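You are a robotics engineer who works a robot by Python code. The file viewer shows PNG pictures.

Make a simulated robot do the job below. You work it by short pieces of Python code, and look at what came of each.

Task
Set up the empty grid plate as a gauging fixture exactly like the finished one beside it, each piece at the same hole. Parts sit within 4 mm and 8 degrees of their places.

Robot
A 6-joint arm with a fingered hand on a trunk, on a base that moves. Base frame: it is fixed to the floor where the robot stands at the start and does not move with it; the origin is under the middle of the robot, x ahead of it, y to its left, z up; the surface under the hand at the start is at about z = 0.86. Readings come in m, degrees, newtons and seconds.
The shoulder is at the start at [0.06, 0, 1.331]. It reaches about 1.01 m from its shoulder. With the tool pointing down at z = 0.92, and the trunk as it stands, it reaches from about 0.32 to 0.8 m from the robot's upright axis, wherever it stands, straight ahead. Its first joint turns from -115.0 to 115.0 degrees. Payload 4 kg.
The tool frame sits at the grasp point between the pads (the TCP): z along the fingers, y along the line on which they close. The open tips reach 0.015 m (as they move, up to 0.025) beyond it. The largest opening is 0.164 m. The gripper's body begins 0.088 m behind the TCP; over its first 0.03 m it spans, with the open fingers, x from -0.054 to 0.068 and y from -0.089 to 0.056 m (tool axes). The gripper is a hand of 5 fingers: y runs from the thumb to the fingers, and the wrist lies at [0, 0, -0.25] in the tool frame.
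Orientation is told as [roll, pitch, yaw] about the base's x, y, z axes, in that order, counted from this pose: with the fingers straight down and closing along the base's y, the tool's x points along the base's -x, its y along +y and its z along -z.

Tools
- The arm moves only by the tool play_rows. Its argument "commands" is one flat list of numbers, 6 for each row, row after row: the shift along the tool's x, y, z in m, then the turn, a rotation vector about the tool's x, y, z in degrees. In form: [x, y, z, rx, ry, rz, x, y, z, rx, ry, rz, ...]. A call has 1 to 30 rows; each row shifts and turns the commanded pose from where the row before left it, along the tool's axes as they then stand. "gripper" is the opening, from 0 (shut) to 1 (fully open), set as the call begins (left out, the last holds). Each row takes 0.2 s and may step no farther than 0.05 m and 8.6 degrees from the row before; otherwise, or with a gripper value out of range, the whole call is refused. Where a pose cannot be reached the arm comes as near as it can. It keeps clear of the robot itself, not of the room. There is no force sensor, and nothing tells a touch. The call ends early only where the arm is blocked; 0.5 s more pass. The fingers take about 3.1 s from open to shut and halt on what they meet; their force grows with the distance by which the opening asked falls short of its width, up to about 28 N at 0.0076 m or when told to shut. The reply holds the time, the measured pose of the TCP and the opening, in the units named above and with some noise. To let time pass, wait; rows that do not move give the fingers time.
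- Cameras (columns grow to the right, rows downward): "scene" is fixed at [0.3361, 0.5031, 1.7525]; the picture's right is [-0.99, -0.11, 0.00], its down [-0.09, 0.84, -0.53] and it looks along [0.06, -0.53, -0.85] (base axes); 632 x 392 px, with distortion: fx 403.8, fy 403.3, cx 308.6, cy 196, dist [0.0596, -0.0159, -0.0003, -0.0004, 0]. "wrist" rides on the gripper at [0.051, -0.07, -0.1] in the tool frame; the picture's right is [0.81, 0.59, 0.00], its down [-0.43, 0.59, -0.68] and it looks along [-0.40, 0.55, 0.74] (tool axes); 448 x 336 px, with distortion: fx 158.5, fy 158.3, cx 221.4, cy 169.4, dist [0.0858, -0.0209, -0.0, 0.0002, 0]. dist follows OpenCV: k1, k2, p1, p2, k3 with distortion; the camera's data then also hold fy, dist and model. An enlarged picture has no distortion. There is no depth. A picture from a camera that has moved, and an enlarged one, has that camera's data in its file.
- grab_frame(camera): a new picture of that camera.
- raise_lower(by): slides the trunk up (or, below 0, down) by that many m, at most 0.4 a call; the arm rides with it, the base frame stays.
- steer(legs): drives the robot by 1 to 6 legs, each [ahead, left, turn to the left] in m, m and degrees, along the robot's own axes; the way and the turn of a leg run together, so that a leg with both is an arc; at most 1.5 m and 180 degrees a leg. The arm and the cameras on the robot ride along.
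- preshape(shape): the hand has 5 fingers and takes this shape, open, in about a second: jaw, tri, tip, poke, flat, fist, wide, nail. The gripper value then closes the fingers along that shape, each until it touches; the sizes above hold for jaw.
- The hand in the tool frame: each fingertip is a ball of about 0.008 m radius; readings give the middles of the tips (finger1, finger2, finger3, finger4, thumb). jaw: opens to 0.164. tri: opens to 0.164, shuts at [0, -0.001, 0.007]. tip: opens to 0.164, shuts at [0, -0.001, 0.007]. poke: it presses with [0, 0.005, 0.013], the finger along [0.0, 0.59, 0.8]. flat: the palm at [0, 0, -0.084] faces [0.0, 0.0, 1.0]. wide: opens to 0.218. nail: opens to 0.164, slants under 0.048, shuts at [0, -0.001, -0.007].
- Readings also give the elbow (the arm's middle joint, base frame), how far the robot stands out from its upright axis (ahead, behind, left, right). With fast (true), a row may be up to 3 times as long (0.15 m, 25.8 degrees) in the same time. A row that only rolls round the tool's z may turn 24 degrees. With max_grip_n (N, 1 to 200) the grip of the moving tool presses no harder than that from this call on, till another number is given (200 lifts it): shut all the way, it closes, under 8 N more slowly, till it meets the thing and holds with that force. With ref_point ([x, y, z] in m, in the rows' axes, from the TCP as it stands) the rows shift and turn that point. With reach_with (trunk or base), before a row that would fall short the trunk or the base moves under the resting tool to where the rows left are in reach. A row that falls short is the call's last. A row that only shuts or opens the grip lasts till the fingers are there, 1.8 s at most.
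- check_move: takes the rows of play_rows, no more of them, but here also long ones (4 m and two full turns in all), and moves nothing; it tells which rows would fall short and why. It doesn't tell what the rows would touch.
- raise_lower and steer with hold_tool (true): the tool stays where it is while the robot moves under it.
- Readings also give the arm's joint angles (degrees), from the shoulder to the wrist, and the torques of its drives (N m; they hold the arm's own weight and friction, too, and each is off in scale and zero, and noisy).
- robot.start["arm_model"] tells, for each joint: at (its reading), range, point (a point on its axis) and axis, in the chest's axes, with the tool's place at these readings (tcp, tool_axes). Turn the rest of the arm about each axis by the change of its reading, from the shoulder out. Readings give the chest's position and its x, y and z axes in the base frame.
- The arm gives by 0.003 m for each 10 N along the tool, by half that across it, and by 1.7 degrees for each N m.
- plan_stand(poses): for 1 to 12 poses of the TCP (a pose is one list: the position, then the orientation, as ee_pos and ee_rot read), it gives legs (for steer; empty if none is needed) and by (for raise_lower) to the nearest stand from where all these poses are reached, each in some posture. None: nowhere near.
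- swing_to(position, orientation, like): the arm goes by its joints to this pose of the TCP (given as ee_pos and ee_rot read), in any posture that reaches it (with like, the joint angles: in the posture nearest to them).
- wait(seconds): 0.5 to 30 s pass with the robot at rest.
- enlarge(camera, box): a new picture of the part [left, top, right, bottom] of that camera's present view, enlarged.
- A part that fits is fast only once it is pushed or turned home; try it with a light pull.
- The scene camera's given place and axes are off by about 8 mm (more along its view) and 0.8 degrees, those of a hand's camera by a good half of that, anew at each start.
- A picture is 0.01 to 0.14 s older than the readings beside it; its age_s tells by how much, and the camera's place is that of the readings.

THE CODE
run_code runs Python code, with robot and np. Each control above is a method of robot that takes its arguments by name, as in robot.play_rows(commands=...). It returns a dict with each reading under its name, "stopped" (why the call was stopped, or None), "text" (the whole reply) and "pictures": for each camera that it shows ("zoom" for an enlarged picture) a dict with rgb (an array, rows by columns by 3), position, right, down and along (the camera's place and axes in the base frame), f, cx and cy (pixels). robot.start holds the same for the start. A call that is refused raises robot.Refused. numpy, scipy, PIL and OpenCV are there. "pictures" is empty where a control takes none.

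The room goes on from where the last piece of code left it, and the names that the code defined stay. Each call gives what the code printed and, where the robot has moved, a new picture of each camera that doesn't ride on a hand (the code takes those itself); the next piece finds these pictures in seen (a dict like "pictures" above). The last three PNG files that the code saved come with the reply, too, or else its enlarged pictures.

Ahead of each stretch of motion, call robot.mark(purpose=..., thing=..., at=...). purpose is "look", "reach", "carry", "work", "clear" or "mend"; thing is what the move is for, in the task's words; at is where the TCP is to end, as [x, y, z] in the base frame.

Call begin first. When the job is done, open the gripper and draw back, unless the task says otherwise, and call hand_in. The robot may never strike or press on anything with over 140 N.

Request:
begin()

```text
The code runs in /workdir/runs/start0.
clock: 0.0
ee_pos: [0.3553, -0.3387, 1.087]
ee_rot: [0.1, 0.1, 0.0]
finger_gap: 0.1639
shape: jaw
fingertips: [[0.0849, -0.0286, 0.0073], [0.0528, 0.0727, 0.0075], [-0.0529, 0.0732, 0.0073], [-0.085, -0.027, 0.0068], [0.0005, -0.0902, 0.0073]]
joint angles: [48.9, 23.5, 0.0, 120.0, 0.0, 36.5, -138.9]
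joint torques: [-0.62, -17.14, -0.18, -7.84, -0.01, 0.06, -0.02]
elbow: [0.1788, -0.1354, 1.641]
trunk travel left (down, up): [-0.859, 0.131]
robot x, y, heading: [0.0019, -0.0019, -0.2]
stands out: [0.452, 0.308, 0.308, 0.437]
chest position: [0.0008, -0.0002, 1.3312]
chest axes: [[1.0, 0.0, -0.0008], [0.0, 1.0, 0.0004], [0.0008, -0.0004, 1.0]]
at 0 s; pictures: scene
```

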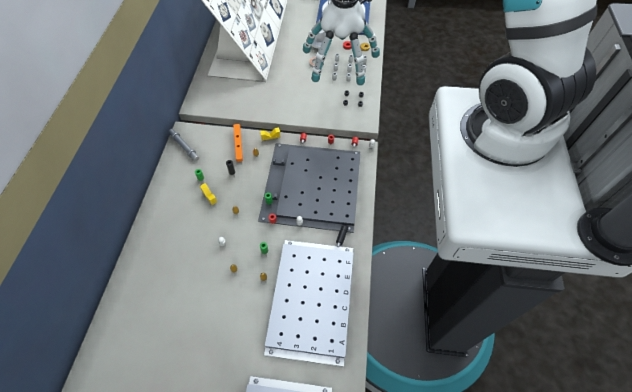

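```python
from PIL import Image
import cv2
s=robot.start
print({k:v for k,v in s.items() if k not in('pictures',)})
p=s['pictures']['scene']
print({k:v for k,v in p.items() if k!='rgb'})
def save(p,n,sc=1):
    im=Image.fromarray(p['rgb'])
    if sc!=1: im=im.resize((int(im.width*sc),int(im.height*sc)),Image.LANCZOS)
    im.save(n)
r=robot.enlarge(camera='scene',box=[150,100,400,260]);z=r['pictures']['zoom'];print(z['rgb'].shape,{k:v for k,v in z.items() if k!='rgb'});save(z,'a.png')
r=robot.enlarge(camera='scene',box=[170,220,400,392]);z=r['pictures']['zoom'];save(z,'b.png')
r=robot.grab_frame(camera='wrist');w=r['pictures']['wrist'];save(w,'c.png',2)
```

```text
{'stopped': None, 'text': 'clock: 0.0\nee_pos: [0.3553, -0.3387, 1.087]\nee_rot: [0.1, 0.1, 0.0]\nfinger_gap: 0.1639\nshape: jaw\nfingertips: [[0.0849, -0.0286, 0.0073], [0.0528, 0.0727, 0.0075], [-0.0529, 0.0732, 0.0073], [-0.085, -0.027, 0.0068], [0.0005, -0.0902, 0.0073]]\njoint angles: [48.9, 23.5, 0.0, 120.0, 0.0, 36.5, -138.9]\njoint torques: [-0.62, -17.14, -0.18, -7.84, -0.01, 0.06, -0.02]\nelbow: [0.1788, -0.1354, 1.641]\ntrunk travel left (down, up): [-0.859, 0.131]\nrobot x, y, heading: [0.0019, -0.0019, -0.2]\nstands out: [0.452, 0.308, 0.308, 0.437]\nchest position: [0.0008, -0.0002, 1.3312]\nchest axes: [[1.0, 0.0, -0.0008], [0.0, 1.0, 0.0004], [0.0008, -0.0004, 1.0]]', 'clock': 0.0, 'ee_pos': [0.3553, -0.3387, 1.087], 'ee_rot': [0.1, 0.1, 0.0], 'finger_gap': 0.1639, 'shape': 'jaw', 'fingertips': [[0.0849, -0.0286, 0.0073], [0.0528, 0.0727, 0.0075], [-0.0529, 0.0732, 0.0073], [-0.085, -0.027, 0.0068], [0.0005, -0.0902, 0.0073]], 'joint angles': [48.9, 23.5, 0.0, 120.0, 0.0, 36.5, -138.9], 'joint torques': [-0.62, -17.14, -0.18, -7.84, -0.01, 0.06, -0.02], 'elbow': [0.1788, -0.1354, 1.641], 'trunk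 travel left (down, up)': [-0.859, 0.131], 'robot x, y, heading': [0.0019, -0.0019, -0.2], 'stands out': [0.452, 0.308, 0.308, 0.437], 'chest position': [0.0008, -0.0002, 1.3312], 'chest axes': [[1.0, 0.0, -0.0008], [0.0, 1.0, 0.0004], [0.0008, -0.0004, 1.0]], 'arm_model': {'at': [48.94, 23.48, 0.0, 119.98, -0.01, 36.55, -138.94], 'range': [[-112.0, 112.0], [-18.0, 155.0], [0.0, 0.0], [2.0, 147.0], [-164.0, 164.0], [-81.0, 81.0], [-172.0, 172.0]], 'point': [[0.0591, 0.0005, -0.0996], [0.059, 0.0006, 0.0004], [0.0866, -0.0312, 0.0975], [0.1745, -0.1322, 0.3086], [0.2457, -0.2139, 0.2279], [0.3534, -0.3374, 0.0072], [0.3534, -0.3375, -0.0628]], 'axis': [[0.0008, -0.0004, -1.0], [0.7541, 0.6568, 0.0003], [0.0, 0.0, 0.0], [0.7541, 0.6568, 0.0003], [0.3917, -0.4493, -0.8029], [0.754, 0.6569, 0.0002], [0.0006, -0.0004, -1.0]], 'slides': [False, False, False, False, False, False, False], 'tcp': [0.3535, -0.3375, -0.2428], 'tool_axes': [[-1.0, 0.0, -0.0006], [0.0, 1.0, -0.0004], [0.0006, -0.0004, -1.0]]}}
{'position': array([0.3361, 0.5031, 1.7525]), 'right': array([-0.9945, -0.1051,  0.    ]), 'down': array([-0.089 ,  0.8427, -0.531 ]), 'along': array([ 0.0558, -0.5281, -0.8474]), 'f': 403.8, 'cx': 308.6, 'cy': 196.0, 'fy': 403.3, 'dist': array([ 0.0596, -0.0159, -0.0003, -0.0004,  0.    ]), 'model': 'radial', 'age_s': 0.031}
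(389, 632, 3) {'position': array([0.3361, 0.5031, 1.7525]), 'right': array([-0.9945, -0.1051,  0.    ]), 'down': array([-0.089 ,  0.8427, -0.531 ]), 'along': array([ 0.0558, -0.5281, -0.8474]), 'f': 984.7, 'cx': 396.4, 'cy': 233.4, 'age_s': 0.031}
at 0 s; pictures: a.png, b.png, c.png
```

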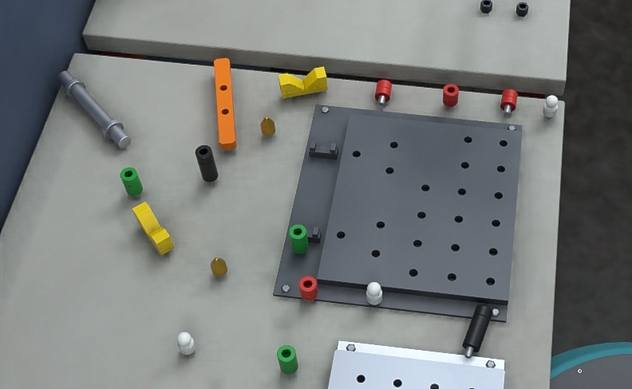

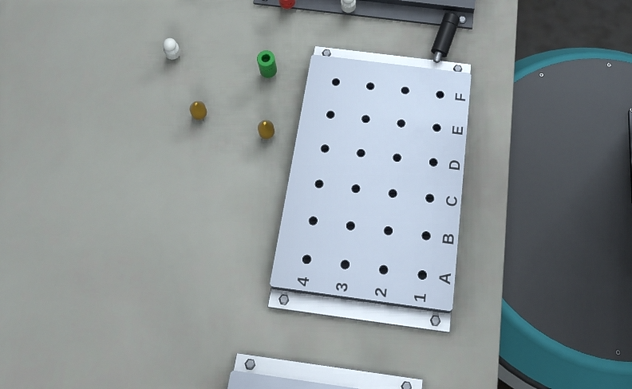

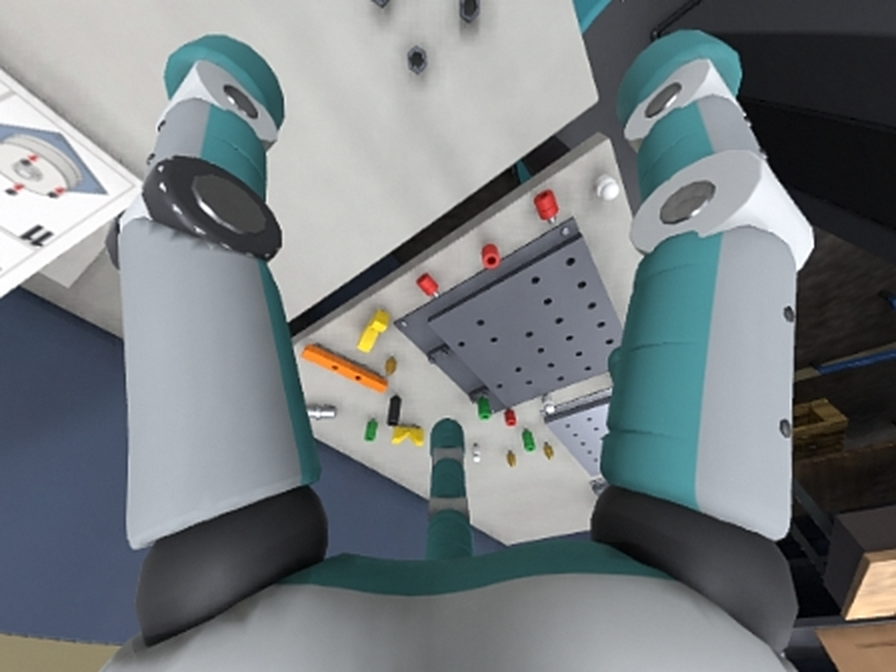

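```python
def zoom(cam,box,n):
    r=robot.enlarge(camera=cam,box=box);z=r['pictures']['zoom'];save(z,n);return z
Z1=zoom('scene',[160,115,275,185],'a.png')
Z2=zoom('scene',[270,115,385,185],'b.png')
Z3=zoom('scene',[180,160,310,240],'c.png')
```

```text
at 0 s; pictures: a.png, b.png, c.png
```

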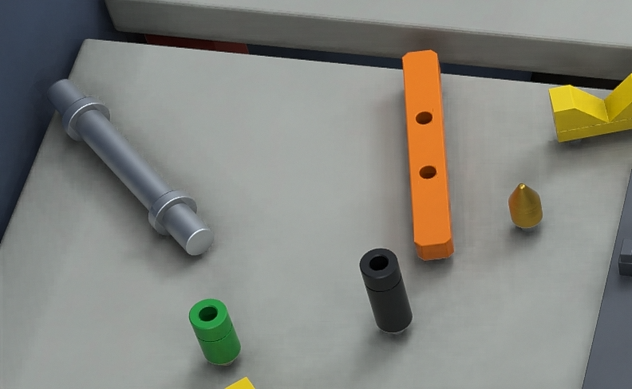

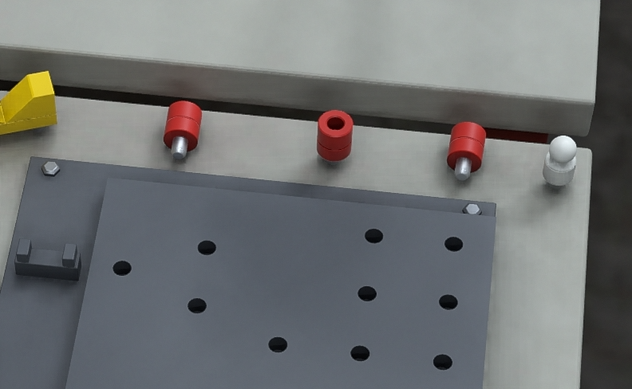

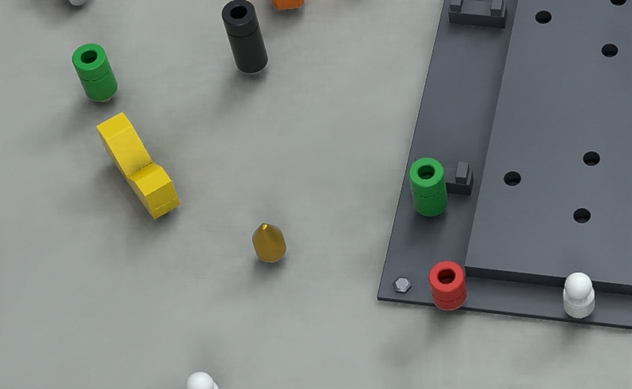

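```python
Z4=zoom('scene',[200,210,315,290],'a.png')
Z5=zoom('scene',[255,195,370,265],'b.png')
Z6=zoom('scene',[230,320,345,392],'c.png')
```

```text
at 0 s; pictures: a.png, b.png, c.png
```

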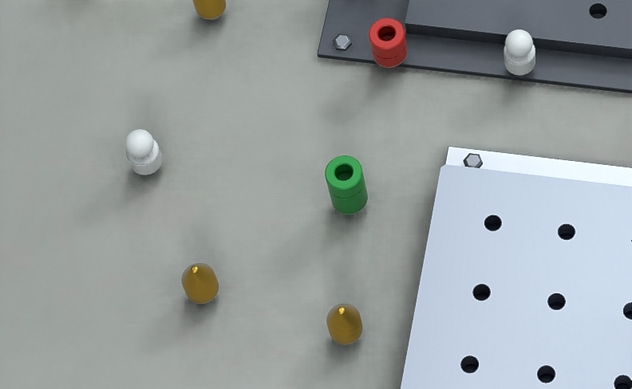

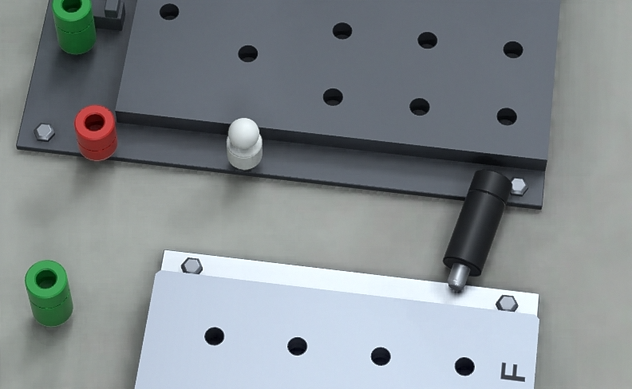

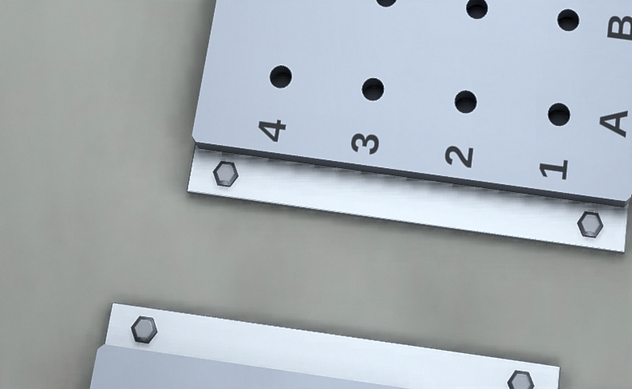

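```python
print({k:v for k,v in w.items() if k!='rgb'})
W1=zoom('wrist',[190,80,320,180],'a.png')
W2=zoom('wrist',[145,140,245,240],'b.png')
W3=zoom('wrist',[225,180,325,260],'c.png')
```

```text
{'position': array([ 0.3045, -0.4072,  1.1886]), 'right': array([-0.8092,  0.5875,  0.0013]), 'down': array([0.4323, 0.5939, 0.6785]), 'along': array([ 0.3979,  0.5496, -0.7346]), 'f': 158.5, 'cx': 221.4, 'cy': 169.4, 'fy': 158.3, 'dist': array([ 0.0858, -0.0209, -0.    ,  0.0002,  0.    ]), 'model': 'radial', 'age_s': 0.027}
at 0 s; pictures: a.png, b.png, c.png
```

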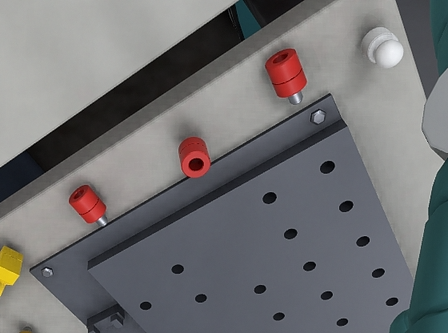

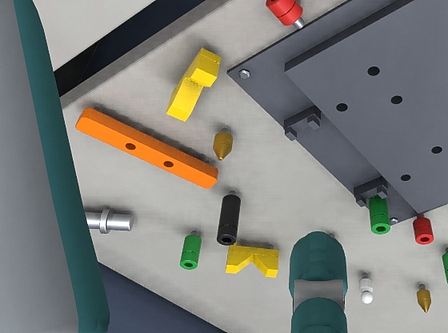

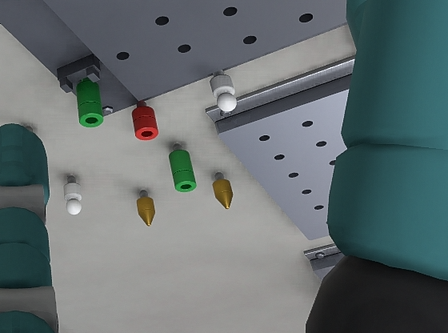

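```python
from scipy.spatial.transform import Rotation as Rot
np.set_printoptions(precision=4,suppress=True,linewidth=150)
def ray(p,u,v):
    fy=p.get('fy',p['f'])
    x=(u-p['cx'])/p['f'];y=(v-p['cy'])/fy
    if 'dist' in p and p['dist'] is not None:
        K=np.array([[p['f'],0,p['cx']],[0,fy,p['cy']],[0,0,1]])
        x,y=cv2.undistortPoints(np.array([[[u,v]]],float),K,np.array(p['dist'],float))[0,0]
    d=np.array(p['right'])*x+np.array(p['down'])*y+np.array(p['along'])
    return np.array(p['position'],float),d/np.linalg.norm(d)
def onz(p,u,v,z):
    o,d=ray(p,u,v);return o+d*(z-o[2])/d[2]
def tri(*obs):
    A=np.zeros((3,3));b=np.zeros(3);rs=[]
    for p,u,v in obs:
        o,d=ray(p,u,v);M=np.eye(3)-np.outer(d,d);A+=M;b+=M@o;rs.append((o,M))
    X=np.linalg.solve(A,b)
    return X,[round(float(np.linalg.norm(M@(X-o))),4) for o,M in rs]
def proj(p,X):
    X=np.atleast_2d(X)-p['position'];c=np.stack([X@p['right'],X@p['down'],X@p['along']],1)
    x=c[:,0]/c[:,2];y=c[:,1]/c[:,2]
    if 'dist' in p and p['dist'] is not None:
        k1,k2,p1,p2,k3=p['dist'];r2=x*x+y*y;f=1+k1*r2+k2*r2*r2
        x,y=x*f+2*p1*x*y+p2*(r2+2*x*x),y*f+p1*(r2+2*y*y)+2*p2*x*y
    return np.stack([p['f']*x+p['cx'],p.get('fy',p['f'])*y+p['cy']],1)
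print('rack hole',tri((Z2,453,243),(W1,327,167)))
print('rack hole',tri((Z2,373,236),(W1,269,198)))
print('rack hole',tri((Z2,122,268),(W1,146,306)))
print('bolt',tri((Z2,472,209),(W1,318,117)))
print('bolt',tri((Z2,51,168),(W1,48,272)))
print('red top',tri((Z2,335,121),(W1,196,164)))
print('white ball',tri((Z2,562,149),(W1,389,53)))
print('F4',tri((Z5,214,336),(W3,264,138)))
print('F3',tri((Z5,297,346),(W3,308,124)))
print('green',tri((Z4,344,172),(W3,186,186)))
print('white',tri((Z4,140,142),(W3,74,208)))
print('brass',tri((Z4,195,268),(W3,149,225)))
for n,(p_,u,v) in dict(F4=(Z5,214,336),F3=(Z5,297,346),F1=(Z5,464,366),A4=(Z6,280,76),A1=(Z6,558,114),fin=(Z6,145,329),fin2=(Z6,520,381),b1=(Z6,225,174),b2=(Z6,590,224)).items():
    print(n,onz(p_,u,v,0.87))
```

```text
rack hole (array([ 0.2916, -0.1795,  0.8689]), [0.0039, 0.0039])
rack hole (array([ 0.3321, -0.1801,  0.869 ]), [0.0045, 0.0045])
rack hole (array([ 0.4548, -0.1469,  0.872 ]), [0.0057, 0.0057])
bolt (array([ 0.2826, -0.2099,  0.8587]), [0.004, 0.004])
bolt (array([ 0.5008, -0.2149,  0.8622]), [0.0063, 0.0063])
red top (array([ 0.3566, -0.2404,  0.8839]), [0.0048, 0.0048])
white ball (array([ 0.2394, -0.2352,  0.8806]), [0.003, 0.003])
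F4 (array([0.4146, 0.1239, 0.876 ]), [0.004, 0.004])
F3 (array([0.3783, 0.1251, 0.8762]), [0.0033, 0.0033])
green (array([0.4864, 0.1151, 0.8997]), [0.0045, 0.0045])
white (array([0.5897, 0.1049, 0.8917]), [0.0058, 0.0058])
brass (array([0.5483, 0.1683, 0.8955]), [0.0049, 0.0049])
F4 [0.4111 0.122  0.87  ]
F3 [0.3752 0.1229 0.87  ]
F1 [0.3036 0.1245 0.87  ]
A4 [0.416  0.3013 0.87  ]
A1 [0.3084 0.3041 0.87  ]
fin [0.4523 0.3953 0.87  ]
fin2 [0.3151 0.3981 0.87  ]
b1 [0.4316 0.3391 0.87  ]
b2 [0.2936 0.3423 0.87  ]
at 0 s; pictures: none, as the robot has not moved
```

```python
import time
for i in range(4):
    r=robot.grab_frame(camera='wrist');q=r['pictures']['wrist'];print(q['position'],q['along'],q['right'])
print(r.keys(), r['text'])
for box in ([0,0,112,84],[168,126,280,210],[336,252,448,336]):
    t=time.time();r=robot.enlarge(camera='wrist',box=box);z=r['pictures']['zoom'];print(z['rgb'].shape,{k:v for k,v in z.items() if k!='rgb'},time.time()-t)
print(r.keys(), r['text'])
```

```text
[ 0.3045 -0.4072  1.1886] [ 0.3979  0.5496 -0.7346] [-0.8092  0.5875  0.0013]
[ 0.3045 -0.4072  1.1886] [ 0.3979  0.5496 -0.7346] [-0.8092  0.5875  0.0013]
[ 0.3045 -0.4072  1.1886] [ 0.3979  0.5496 -0.7346] [-0.8092  0.5875  0.0013]
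[ 0.3045 -0.4072  1.1886] [ 0.3979  0.5496 -0.7346] [-0.8092  0.5875  0.0013]
dict_keys(['stopped', 'text', 'taken', 'pictures']) taken
(333, 448, 3) {'position': array([ 0.3045, -0.4072,  1.1886]), 'right': array([-0.8092,  0.5875,  0.0013]), 'down': array([0.4323, 0.5939, 0.6785]), 'along': array([ 0.3979,  0.5496, -0.7346]), 'f': 670.8, 'cx': 872.5, 'cy': 665.5, 'age_s': 0.027} 0.609567403793335
(333, 448, 3) {'position': array([ 0.3045, -0.4072,  1.1886]), 'right': array([-0.8092,  0.5875,  0.0013]), 'down': array([0.4323, 0.5939, 0.6785]), 'along': array([ 0.3979,  0.5496, -0.7346]), 'f': 630.6, 'cx': 214.0, 'cy': 171.8, 'age_s': 0.027} 0.5639965534210205
(333, 448, 3) {'position': array([ 0.3045, -0.4072,  1.1886]), 'right': array([-0.8092,  0.5875,  0.0013]), 'down': array([0.4323, 0.5939, 0.6785]), 'along': array([ 0.3979,  0.5496, -0.7346]), 'f': 671.4, 'cx': -445.3, 'cy': -322.1, 'age_s': 0.027} 1.4648423194885254
dict_keys(['stopped', 'text', '4.24 times; it has an f, cx and cy of its own', 'pictures']) 4.24 times; it has an f, cx and cy of its own
at 0 s; pictures: 018_zoom.png, 019_zoom.png, 020_zoom.png
```

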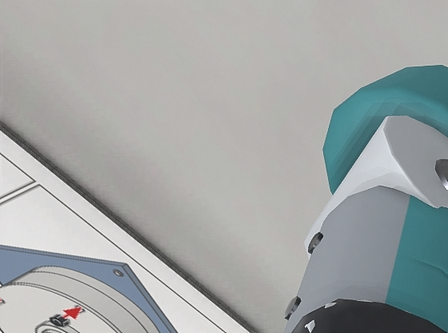

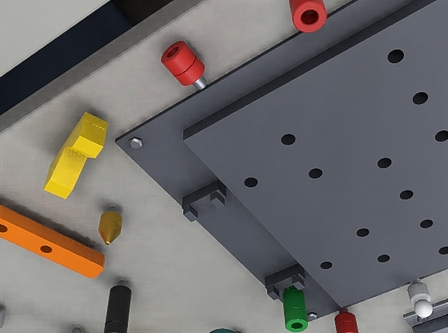

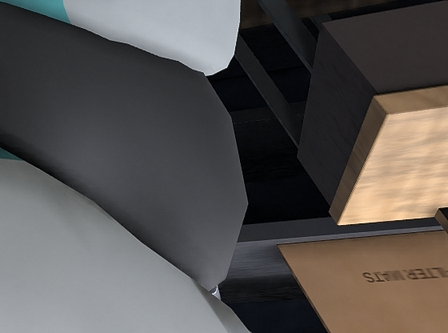

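```python
import pickle, os
print(os.getcwd())
BASE={'wrist':(158.5,221.4,169.4,448,336),'scene':(403.8,308.6,196.0,632,392)}
def mosaic(cam,box,sc=4):
    f,cx,cy,Wd,Ht=BASE[cam]
    l,t,r_,b=box
    tw,th=Wd/sc,Ht/sc
    nx=int(np.ceil((r_-l-4)/(tw-6)-1e-6)) if r_-l>tw else 1
    ny=int(np.ceil((b-t-4)/(th-6)-1e-6)) if b-t>th else 1
    xs=np.linspace(l,max(l,r_-tw),nx);ys=np.linspace(t,max(t,b-th),ny)
    F=f*sc;CX=(cx-l+.5)*sc-.5;CY=(cy-t+.5)*sc-.5
    Wo,Ho=int((r_-l)*sc),int((b-t)*sc)
    acc=np.zeros((Ho,Wo,3),np.float32);wt=np.zeros((Ho,Wo),np.float32)
    for y in ys:
        for x in xs:
            z=robot.enlarge(camera=cam,box=[int(x),int(y),int(min(Wd,x+tw)),int(min(Ht,y+th))])['pictures']['zoom']
            k=F/z['f'];M=np.array([[k,0,CX-k*z['cx']],[0,k,CY-k*z['cy']]])
            h,w_=z['rgb'].shape[:2]
            m=np.minimum.outer(np.minimum(np.arange(h),np.arange(h)[::-1]),np.minimum(np.arange(w_),np.arange(w_)[::-1])).astype(np.float32)**2+1e-3
            im=cv2.warpAffine(z['rgb'].astype(np.float32),M,(Wo,Ho),flags=cv2.INTER_CUBIC,borderMode=cv2.BORDER_REPLICATE)
            mm=cv2.warpAffine(m,M,(Wo,Ho))
            acc+=im*mm[...,None];wt+=mm
    rgb=np.clip(acc/np.maximum(wt,1e-6)[...,None],0,255).astype(np.uint8)
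    return dict(rgb=rgb,position=np.array(z['position']),right=np.array(z['right']),down=np.array(z['down']),along=np.array(z['along']),f=F,cx=CX,cy=CY,cam=cam)
t=time.time()
S0=mosaic('scene',[150,105,400,392],5)
M0=mosaic('wrist',[130,0,330,280],5)
M0['ee']=(s['ee_pos'],s['ee_rot'])
print(time.time()-t,S0['rgb'].shape,M0['rgb'].shape)
save(S0,'a.png');save(M0,'b.png')
```

```text
/workdir/runs/start0
30.82377028465271 (1435, 1250, 3) (1400, 1000, 3)
at 0 s; pictures: a.png, b.png
```

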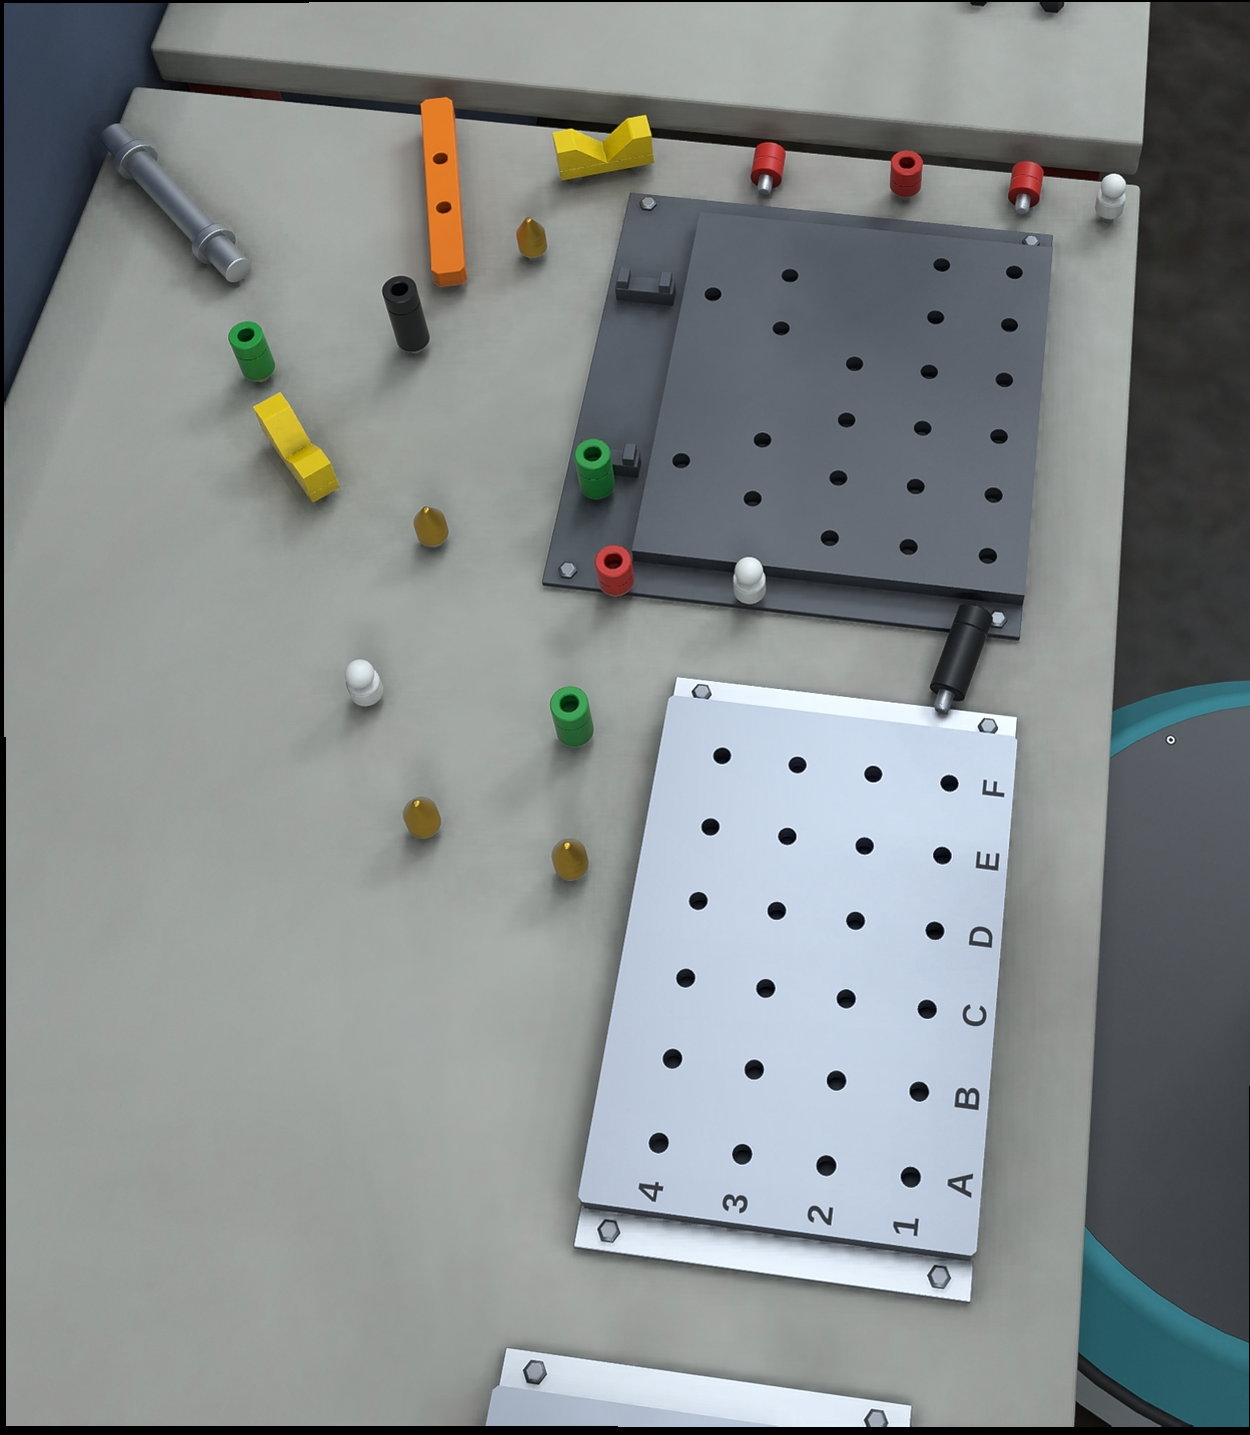

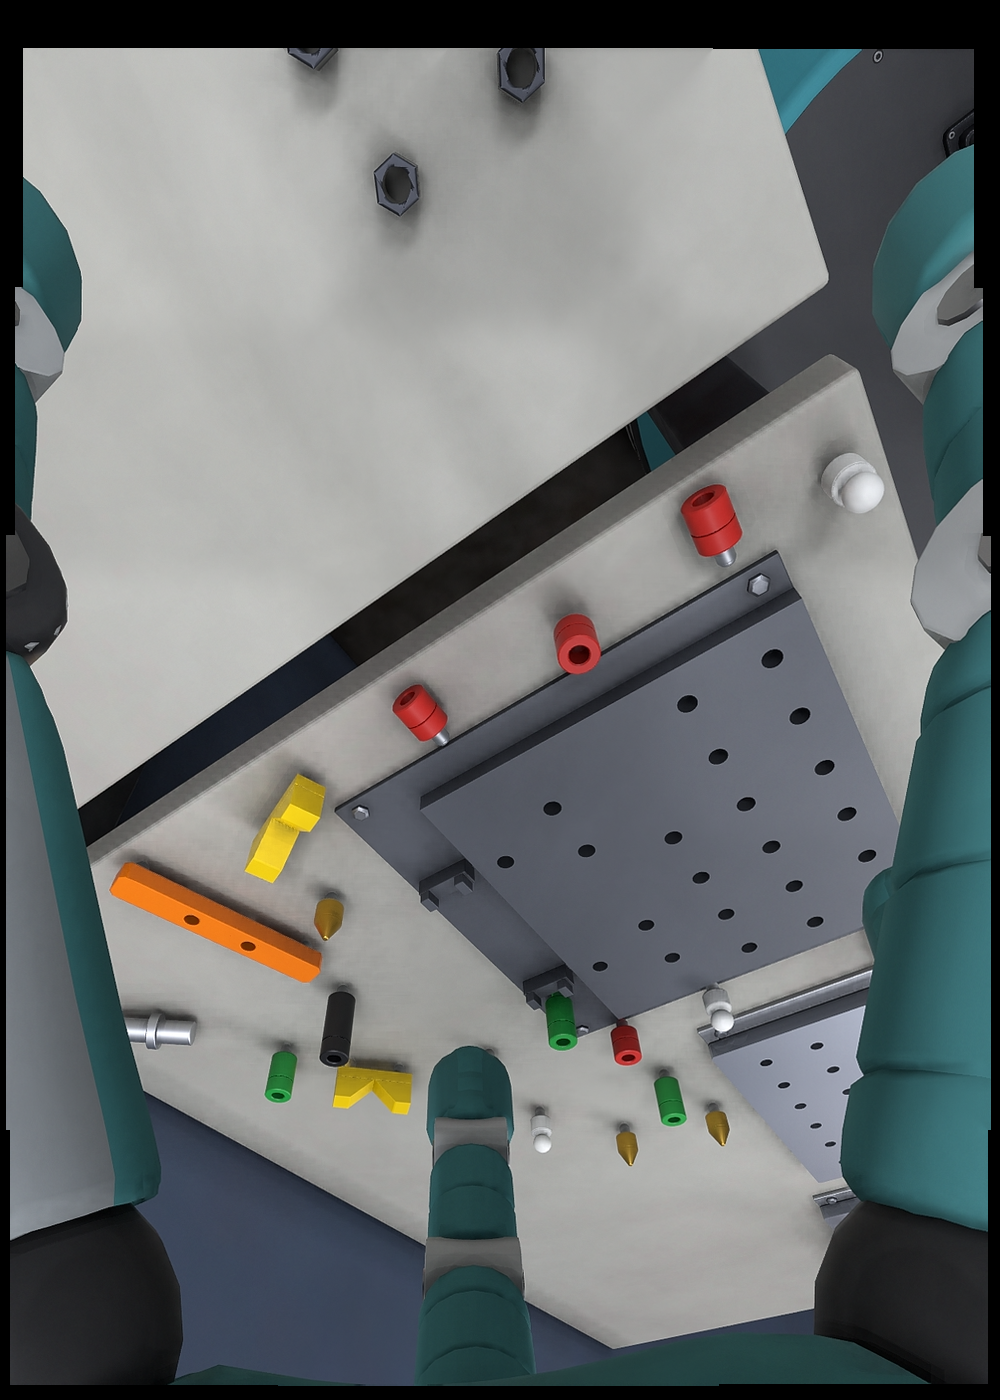

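```python
from scipy.spatial.transform import Slerp
R0=np.diag([-1.,1,-1])
def RPY(r,p,y): return Rot.from_euler('xyz',[r,p,y],degrees=True).as_matrix()@R0
def toRPY(R): return Rot.from_matrix(R@R0.T).as_euler('xyz',degrees=True)
CMD={'p':np.array(s['ee_pos'],float),'R':RPY(0,0,0)}
LOG=[]
def rows_for(poses,start=None):
    p,R=(CMD['p'],CMD['R']) if start is None else start
    out=[]
    for q,Q in poses:
        out+=list(R.T@(q-p))+list(Rot.from_matrix(R.T@Q).as_rotvec(degrees=True));p,R=q,Q
    return [float(x) for x in out]
def path(wps,v=0.04,w=7.5,blend=0.03,ease=2,start=None):
    # wps: list of (pos,R); smooth polyline, eased at both ends
    p0,Rs=(CMD['p'],CMD['R']) if start is None else start
    P=[np.array(p0,float)]+[np.array(a,float) for a,_ in wps];RR=[Rs]+[b for _,b in wps]
    T=[0]
    for i in range(1,len(P)):
        ang=np.degrees(Rot.from_matrix(RR[i-1].T@RR[i]).magnitude())
        T.append(T[-1]+max(np.linalg.norm(P[i]-P[i-1])/v,ang/w,1e-3))
    T=np.array(T);sl=Slerp(T,Rot.from_matrix(np.array(RR)));P=np.array(P)
    def at(t): return np.array([np.interp(t,T,P[:,k]) for k in range(3)])
    n=int(np.ceil(T[-1]+ease))
    vel=np.ones(n)
    for k in range(min(ease,n//2)): vel[k]=vel[-1-k]=(k+1)/(ease+1)
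    ts=np.cumsum(vel)/vel.sum()*T[-1]
    out=[]
    for t in ts:
        t=min(t,T[-1]);h=min(blend/v,t,T[-1]-t)
        q=np.mean([at(x) for x in np.linspace(t-h,t+h,9)],0)
        out.append((q,sl([t]).as_matrix()[0]))
    return out
def show(r):
    e=np.array(r['ee_pos'])-CMD['p']
    print('t',r.get('clock'),'pos',r['ee_pos'],'rot',r['ee_rot'],'err mm',(e*1000).round(1),'gap',r['finger_gap'],'stopped',r['stopped'],'j',r['joint angles'])
def play(poses,**kw):
    global LAST
    for i in range(0,len(poses),30):
        ch=poses[i:i+30]
        r=robot.play_rows(commands=rows_for(ch),**kw)
        CMD['p'],CMD['R']=ch[-1][0].copy(),ch[-1][1].copy()
        LAST=r;LOG.append(({k:v for k,v in r.items() if k!='pictures'},CMD['p'].copy(),CMD['R'].copy()));show(r)
        if r['stopped']: print(r['text']);break
    return r
def check(poses):
    p=[poses[int(i)] for i in np.unique(np.linspace(0,len(poses)-1,min(30,len(poses))).round())]
    print(robot.check_move(commands=rows_for(p))['text'])
ps=path([((0.42,-0.2,1.08),RPY(0,0,0)),((0.44,-0.03,1.06),RPY(0,0,0))])
check(ps)
robot.mark(purpose='look',thing='finished fixture',at=[0.32,0.45,1.06])
r=play(ps);print(r['text'])
M1=mosaic('wrist',[120,0,330,280],5);M1['ee']=(r['ee_pos'],r['ee_rot'])
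save(M1,'a.png')
```

```text
every row is in reach
fingertips at the last pose, as now bent (base frame): [[0.354, -0.057, 1.054], [0.386, 0.044, 1.053], [0.492, 0.044, 1.053], [0.524, -0.057, 1.053], [0.439, -0.119, 1.053]]
t 3.4 pos [0.4384, -0.0304, 1.0603] rot [0.1, 0.1, 0.0] err mm [-1.6 -0.4  0.3] gap 0.1639 stopped None j [4.9, 19.7, 0.0, 132.3, 0.1, 28.0, -94.9]
clock: 3.4
ee_pos: [0.4384, -0.0304, 1.0603]
ee_rot: [0.1, 0.1, 0.0]
finger_gap: 0.1639
shape: jaw
fingertips: [[0.0849, -0.0286, 0.0073], [0.0528, 0.0727, 0.0075], [-0.0529, 0.0732, 0.0073], [-0.085, -0.027, 0.0068], [0.0005, -0.0902, 0.0073]]
joint angles: [4.9, 19.7, 0.0, 132.3, 0.1, 28.0, -94.9]
joint torques: [-0.51, -14.32, 0.2, -6.55, 0.04, 0.2, -0.07]
elbow: [0.2157, -0.0132, 1.6486]
joints allow a turn about the tool's z of: [260.0, -70.0]
trunk travel left (down, up): [-0.859, 0.131]
robot x, y, heading: [0.0019, -0.0019, -0.2]
stands out: [0.536, 0.308, 0.308, 0.308]
chest position: [-0.0002, 0.0024, 1.3311]
chest axes: [[1.0, 0.0, -0.001], [0.0, 1.0, -0.0007], [0.001, 0.0007, 1.0]]
at 3 s; pictures: scene, a.png
```

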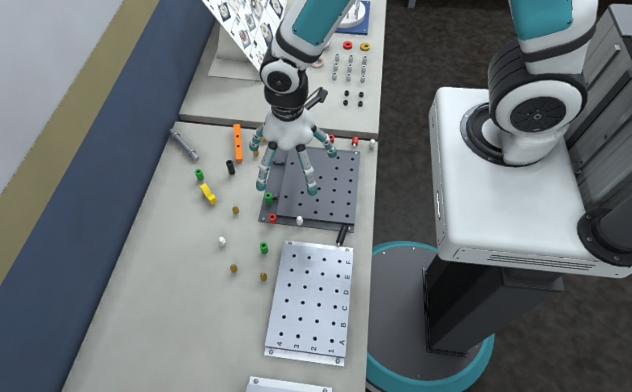

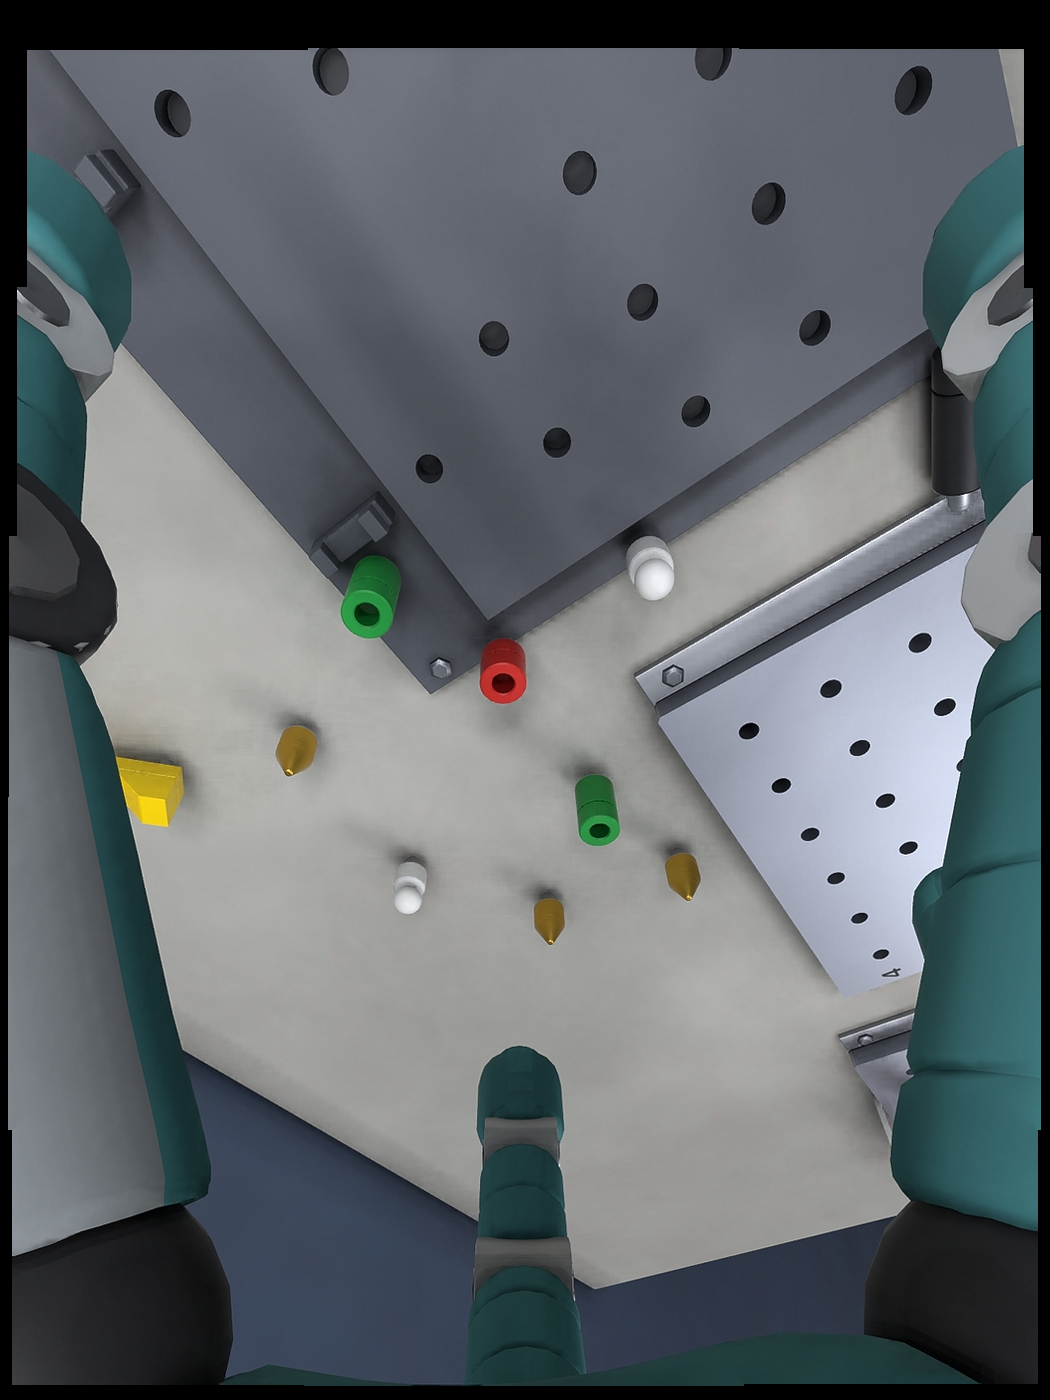

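```python
ps=path([((0.41,0.14,1.06),RPY(0,0,12)),((0.36,0.30,1.07),RPY(0,0,28))])
check(ps)
r=play(ps)
M2=mosaic('wrist',[120,0,330,280],5);M2['ee']=(r['ee_pos'],r['ee_rot'])
save(M2,'a.png')
```

```text
every row is in reach
fingertips at the last pose, as now bent (base frame): [[0.297, 0.236, 1.064], [0.278, 0.34, 1.064], [0.372, 0.39, 1.064], [0.447, 0.316, 1.064], [0.402, 0.221, 1.064]]
t 5.9 pos [0.3598, 0.3012, 1.0733] rot [-0.2, 0.2, 28.1] err mm [-0.2  1.2  3.3] gap 0.1639 stopped None j [-45.0, 22.5, 0.0, 124.5, 0.0, 33.1, -73.1]
at 6 s; pictures: scene, a.png
```

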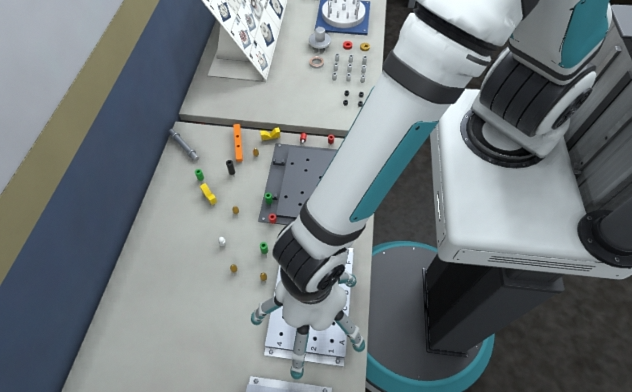

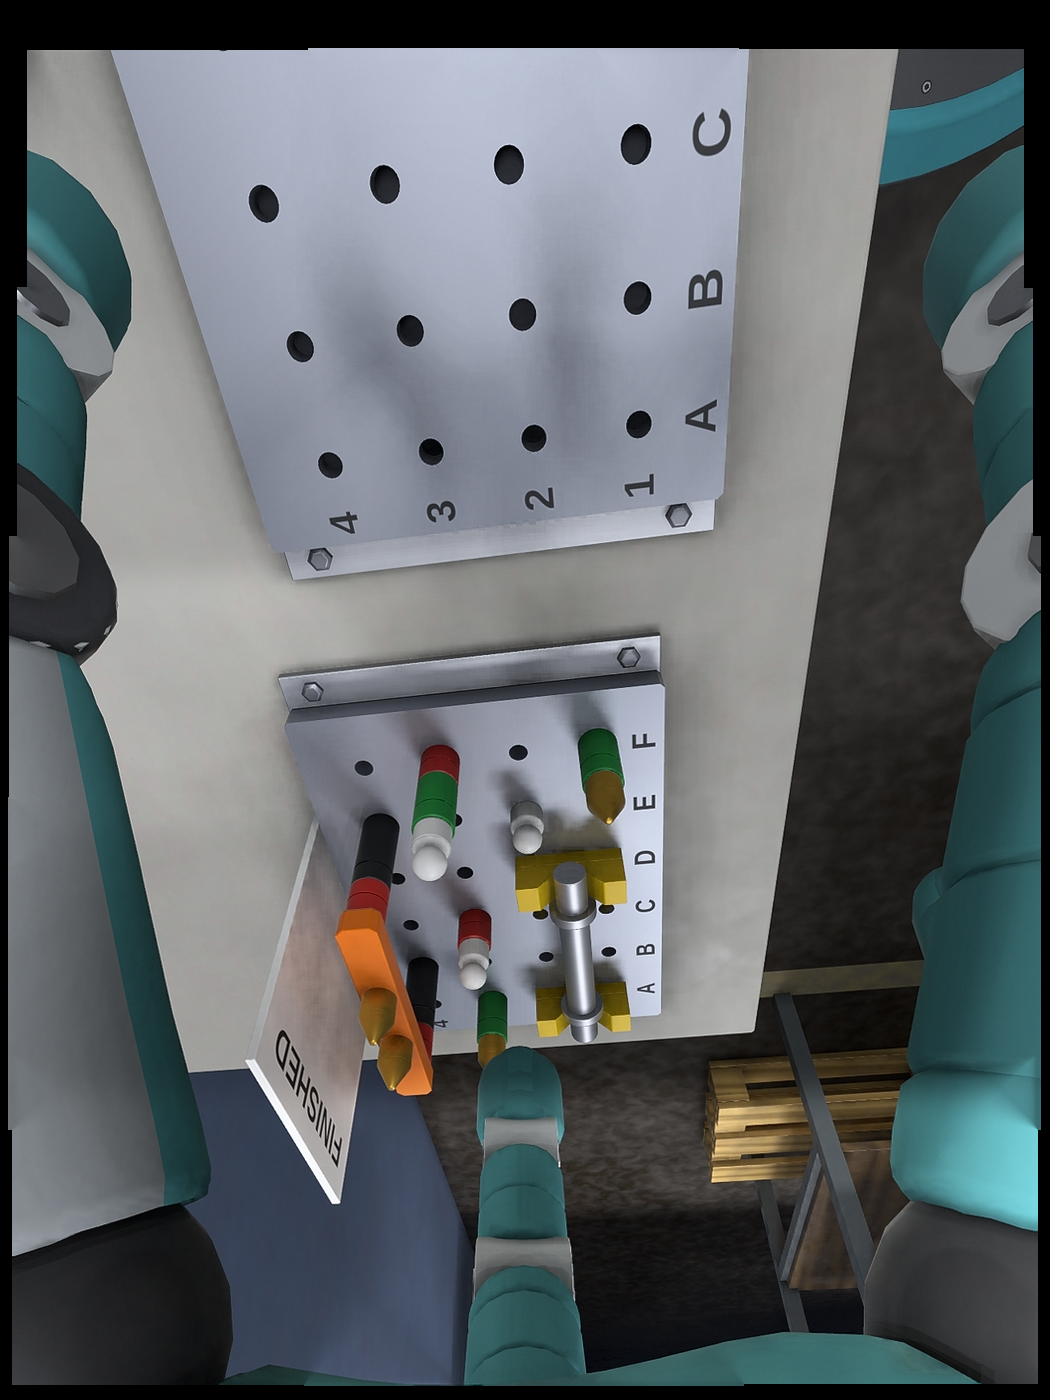

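```python
F2=mosaic('wrist',[165,130,262,232],8)
save(F2,'a.png',1.6)
```

```text
at 6 s; pictures: a.png
```

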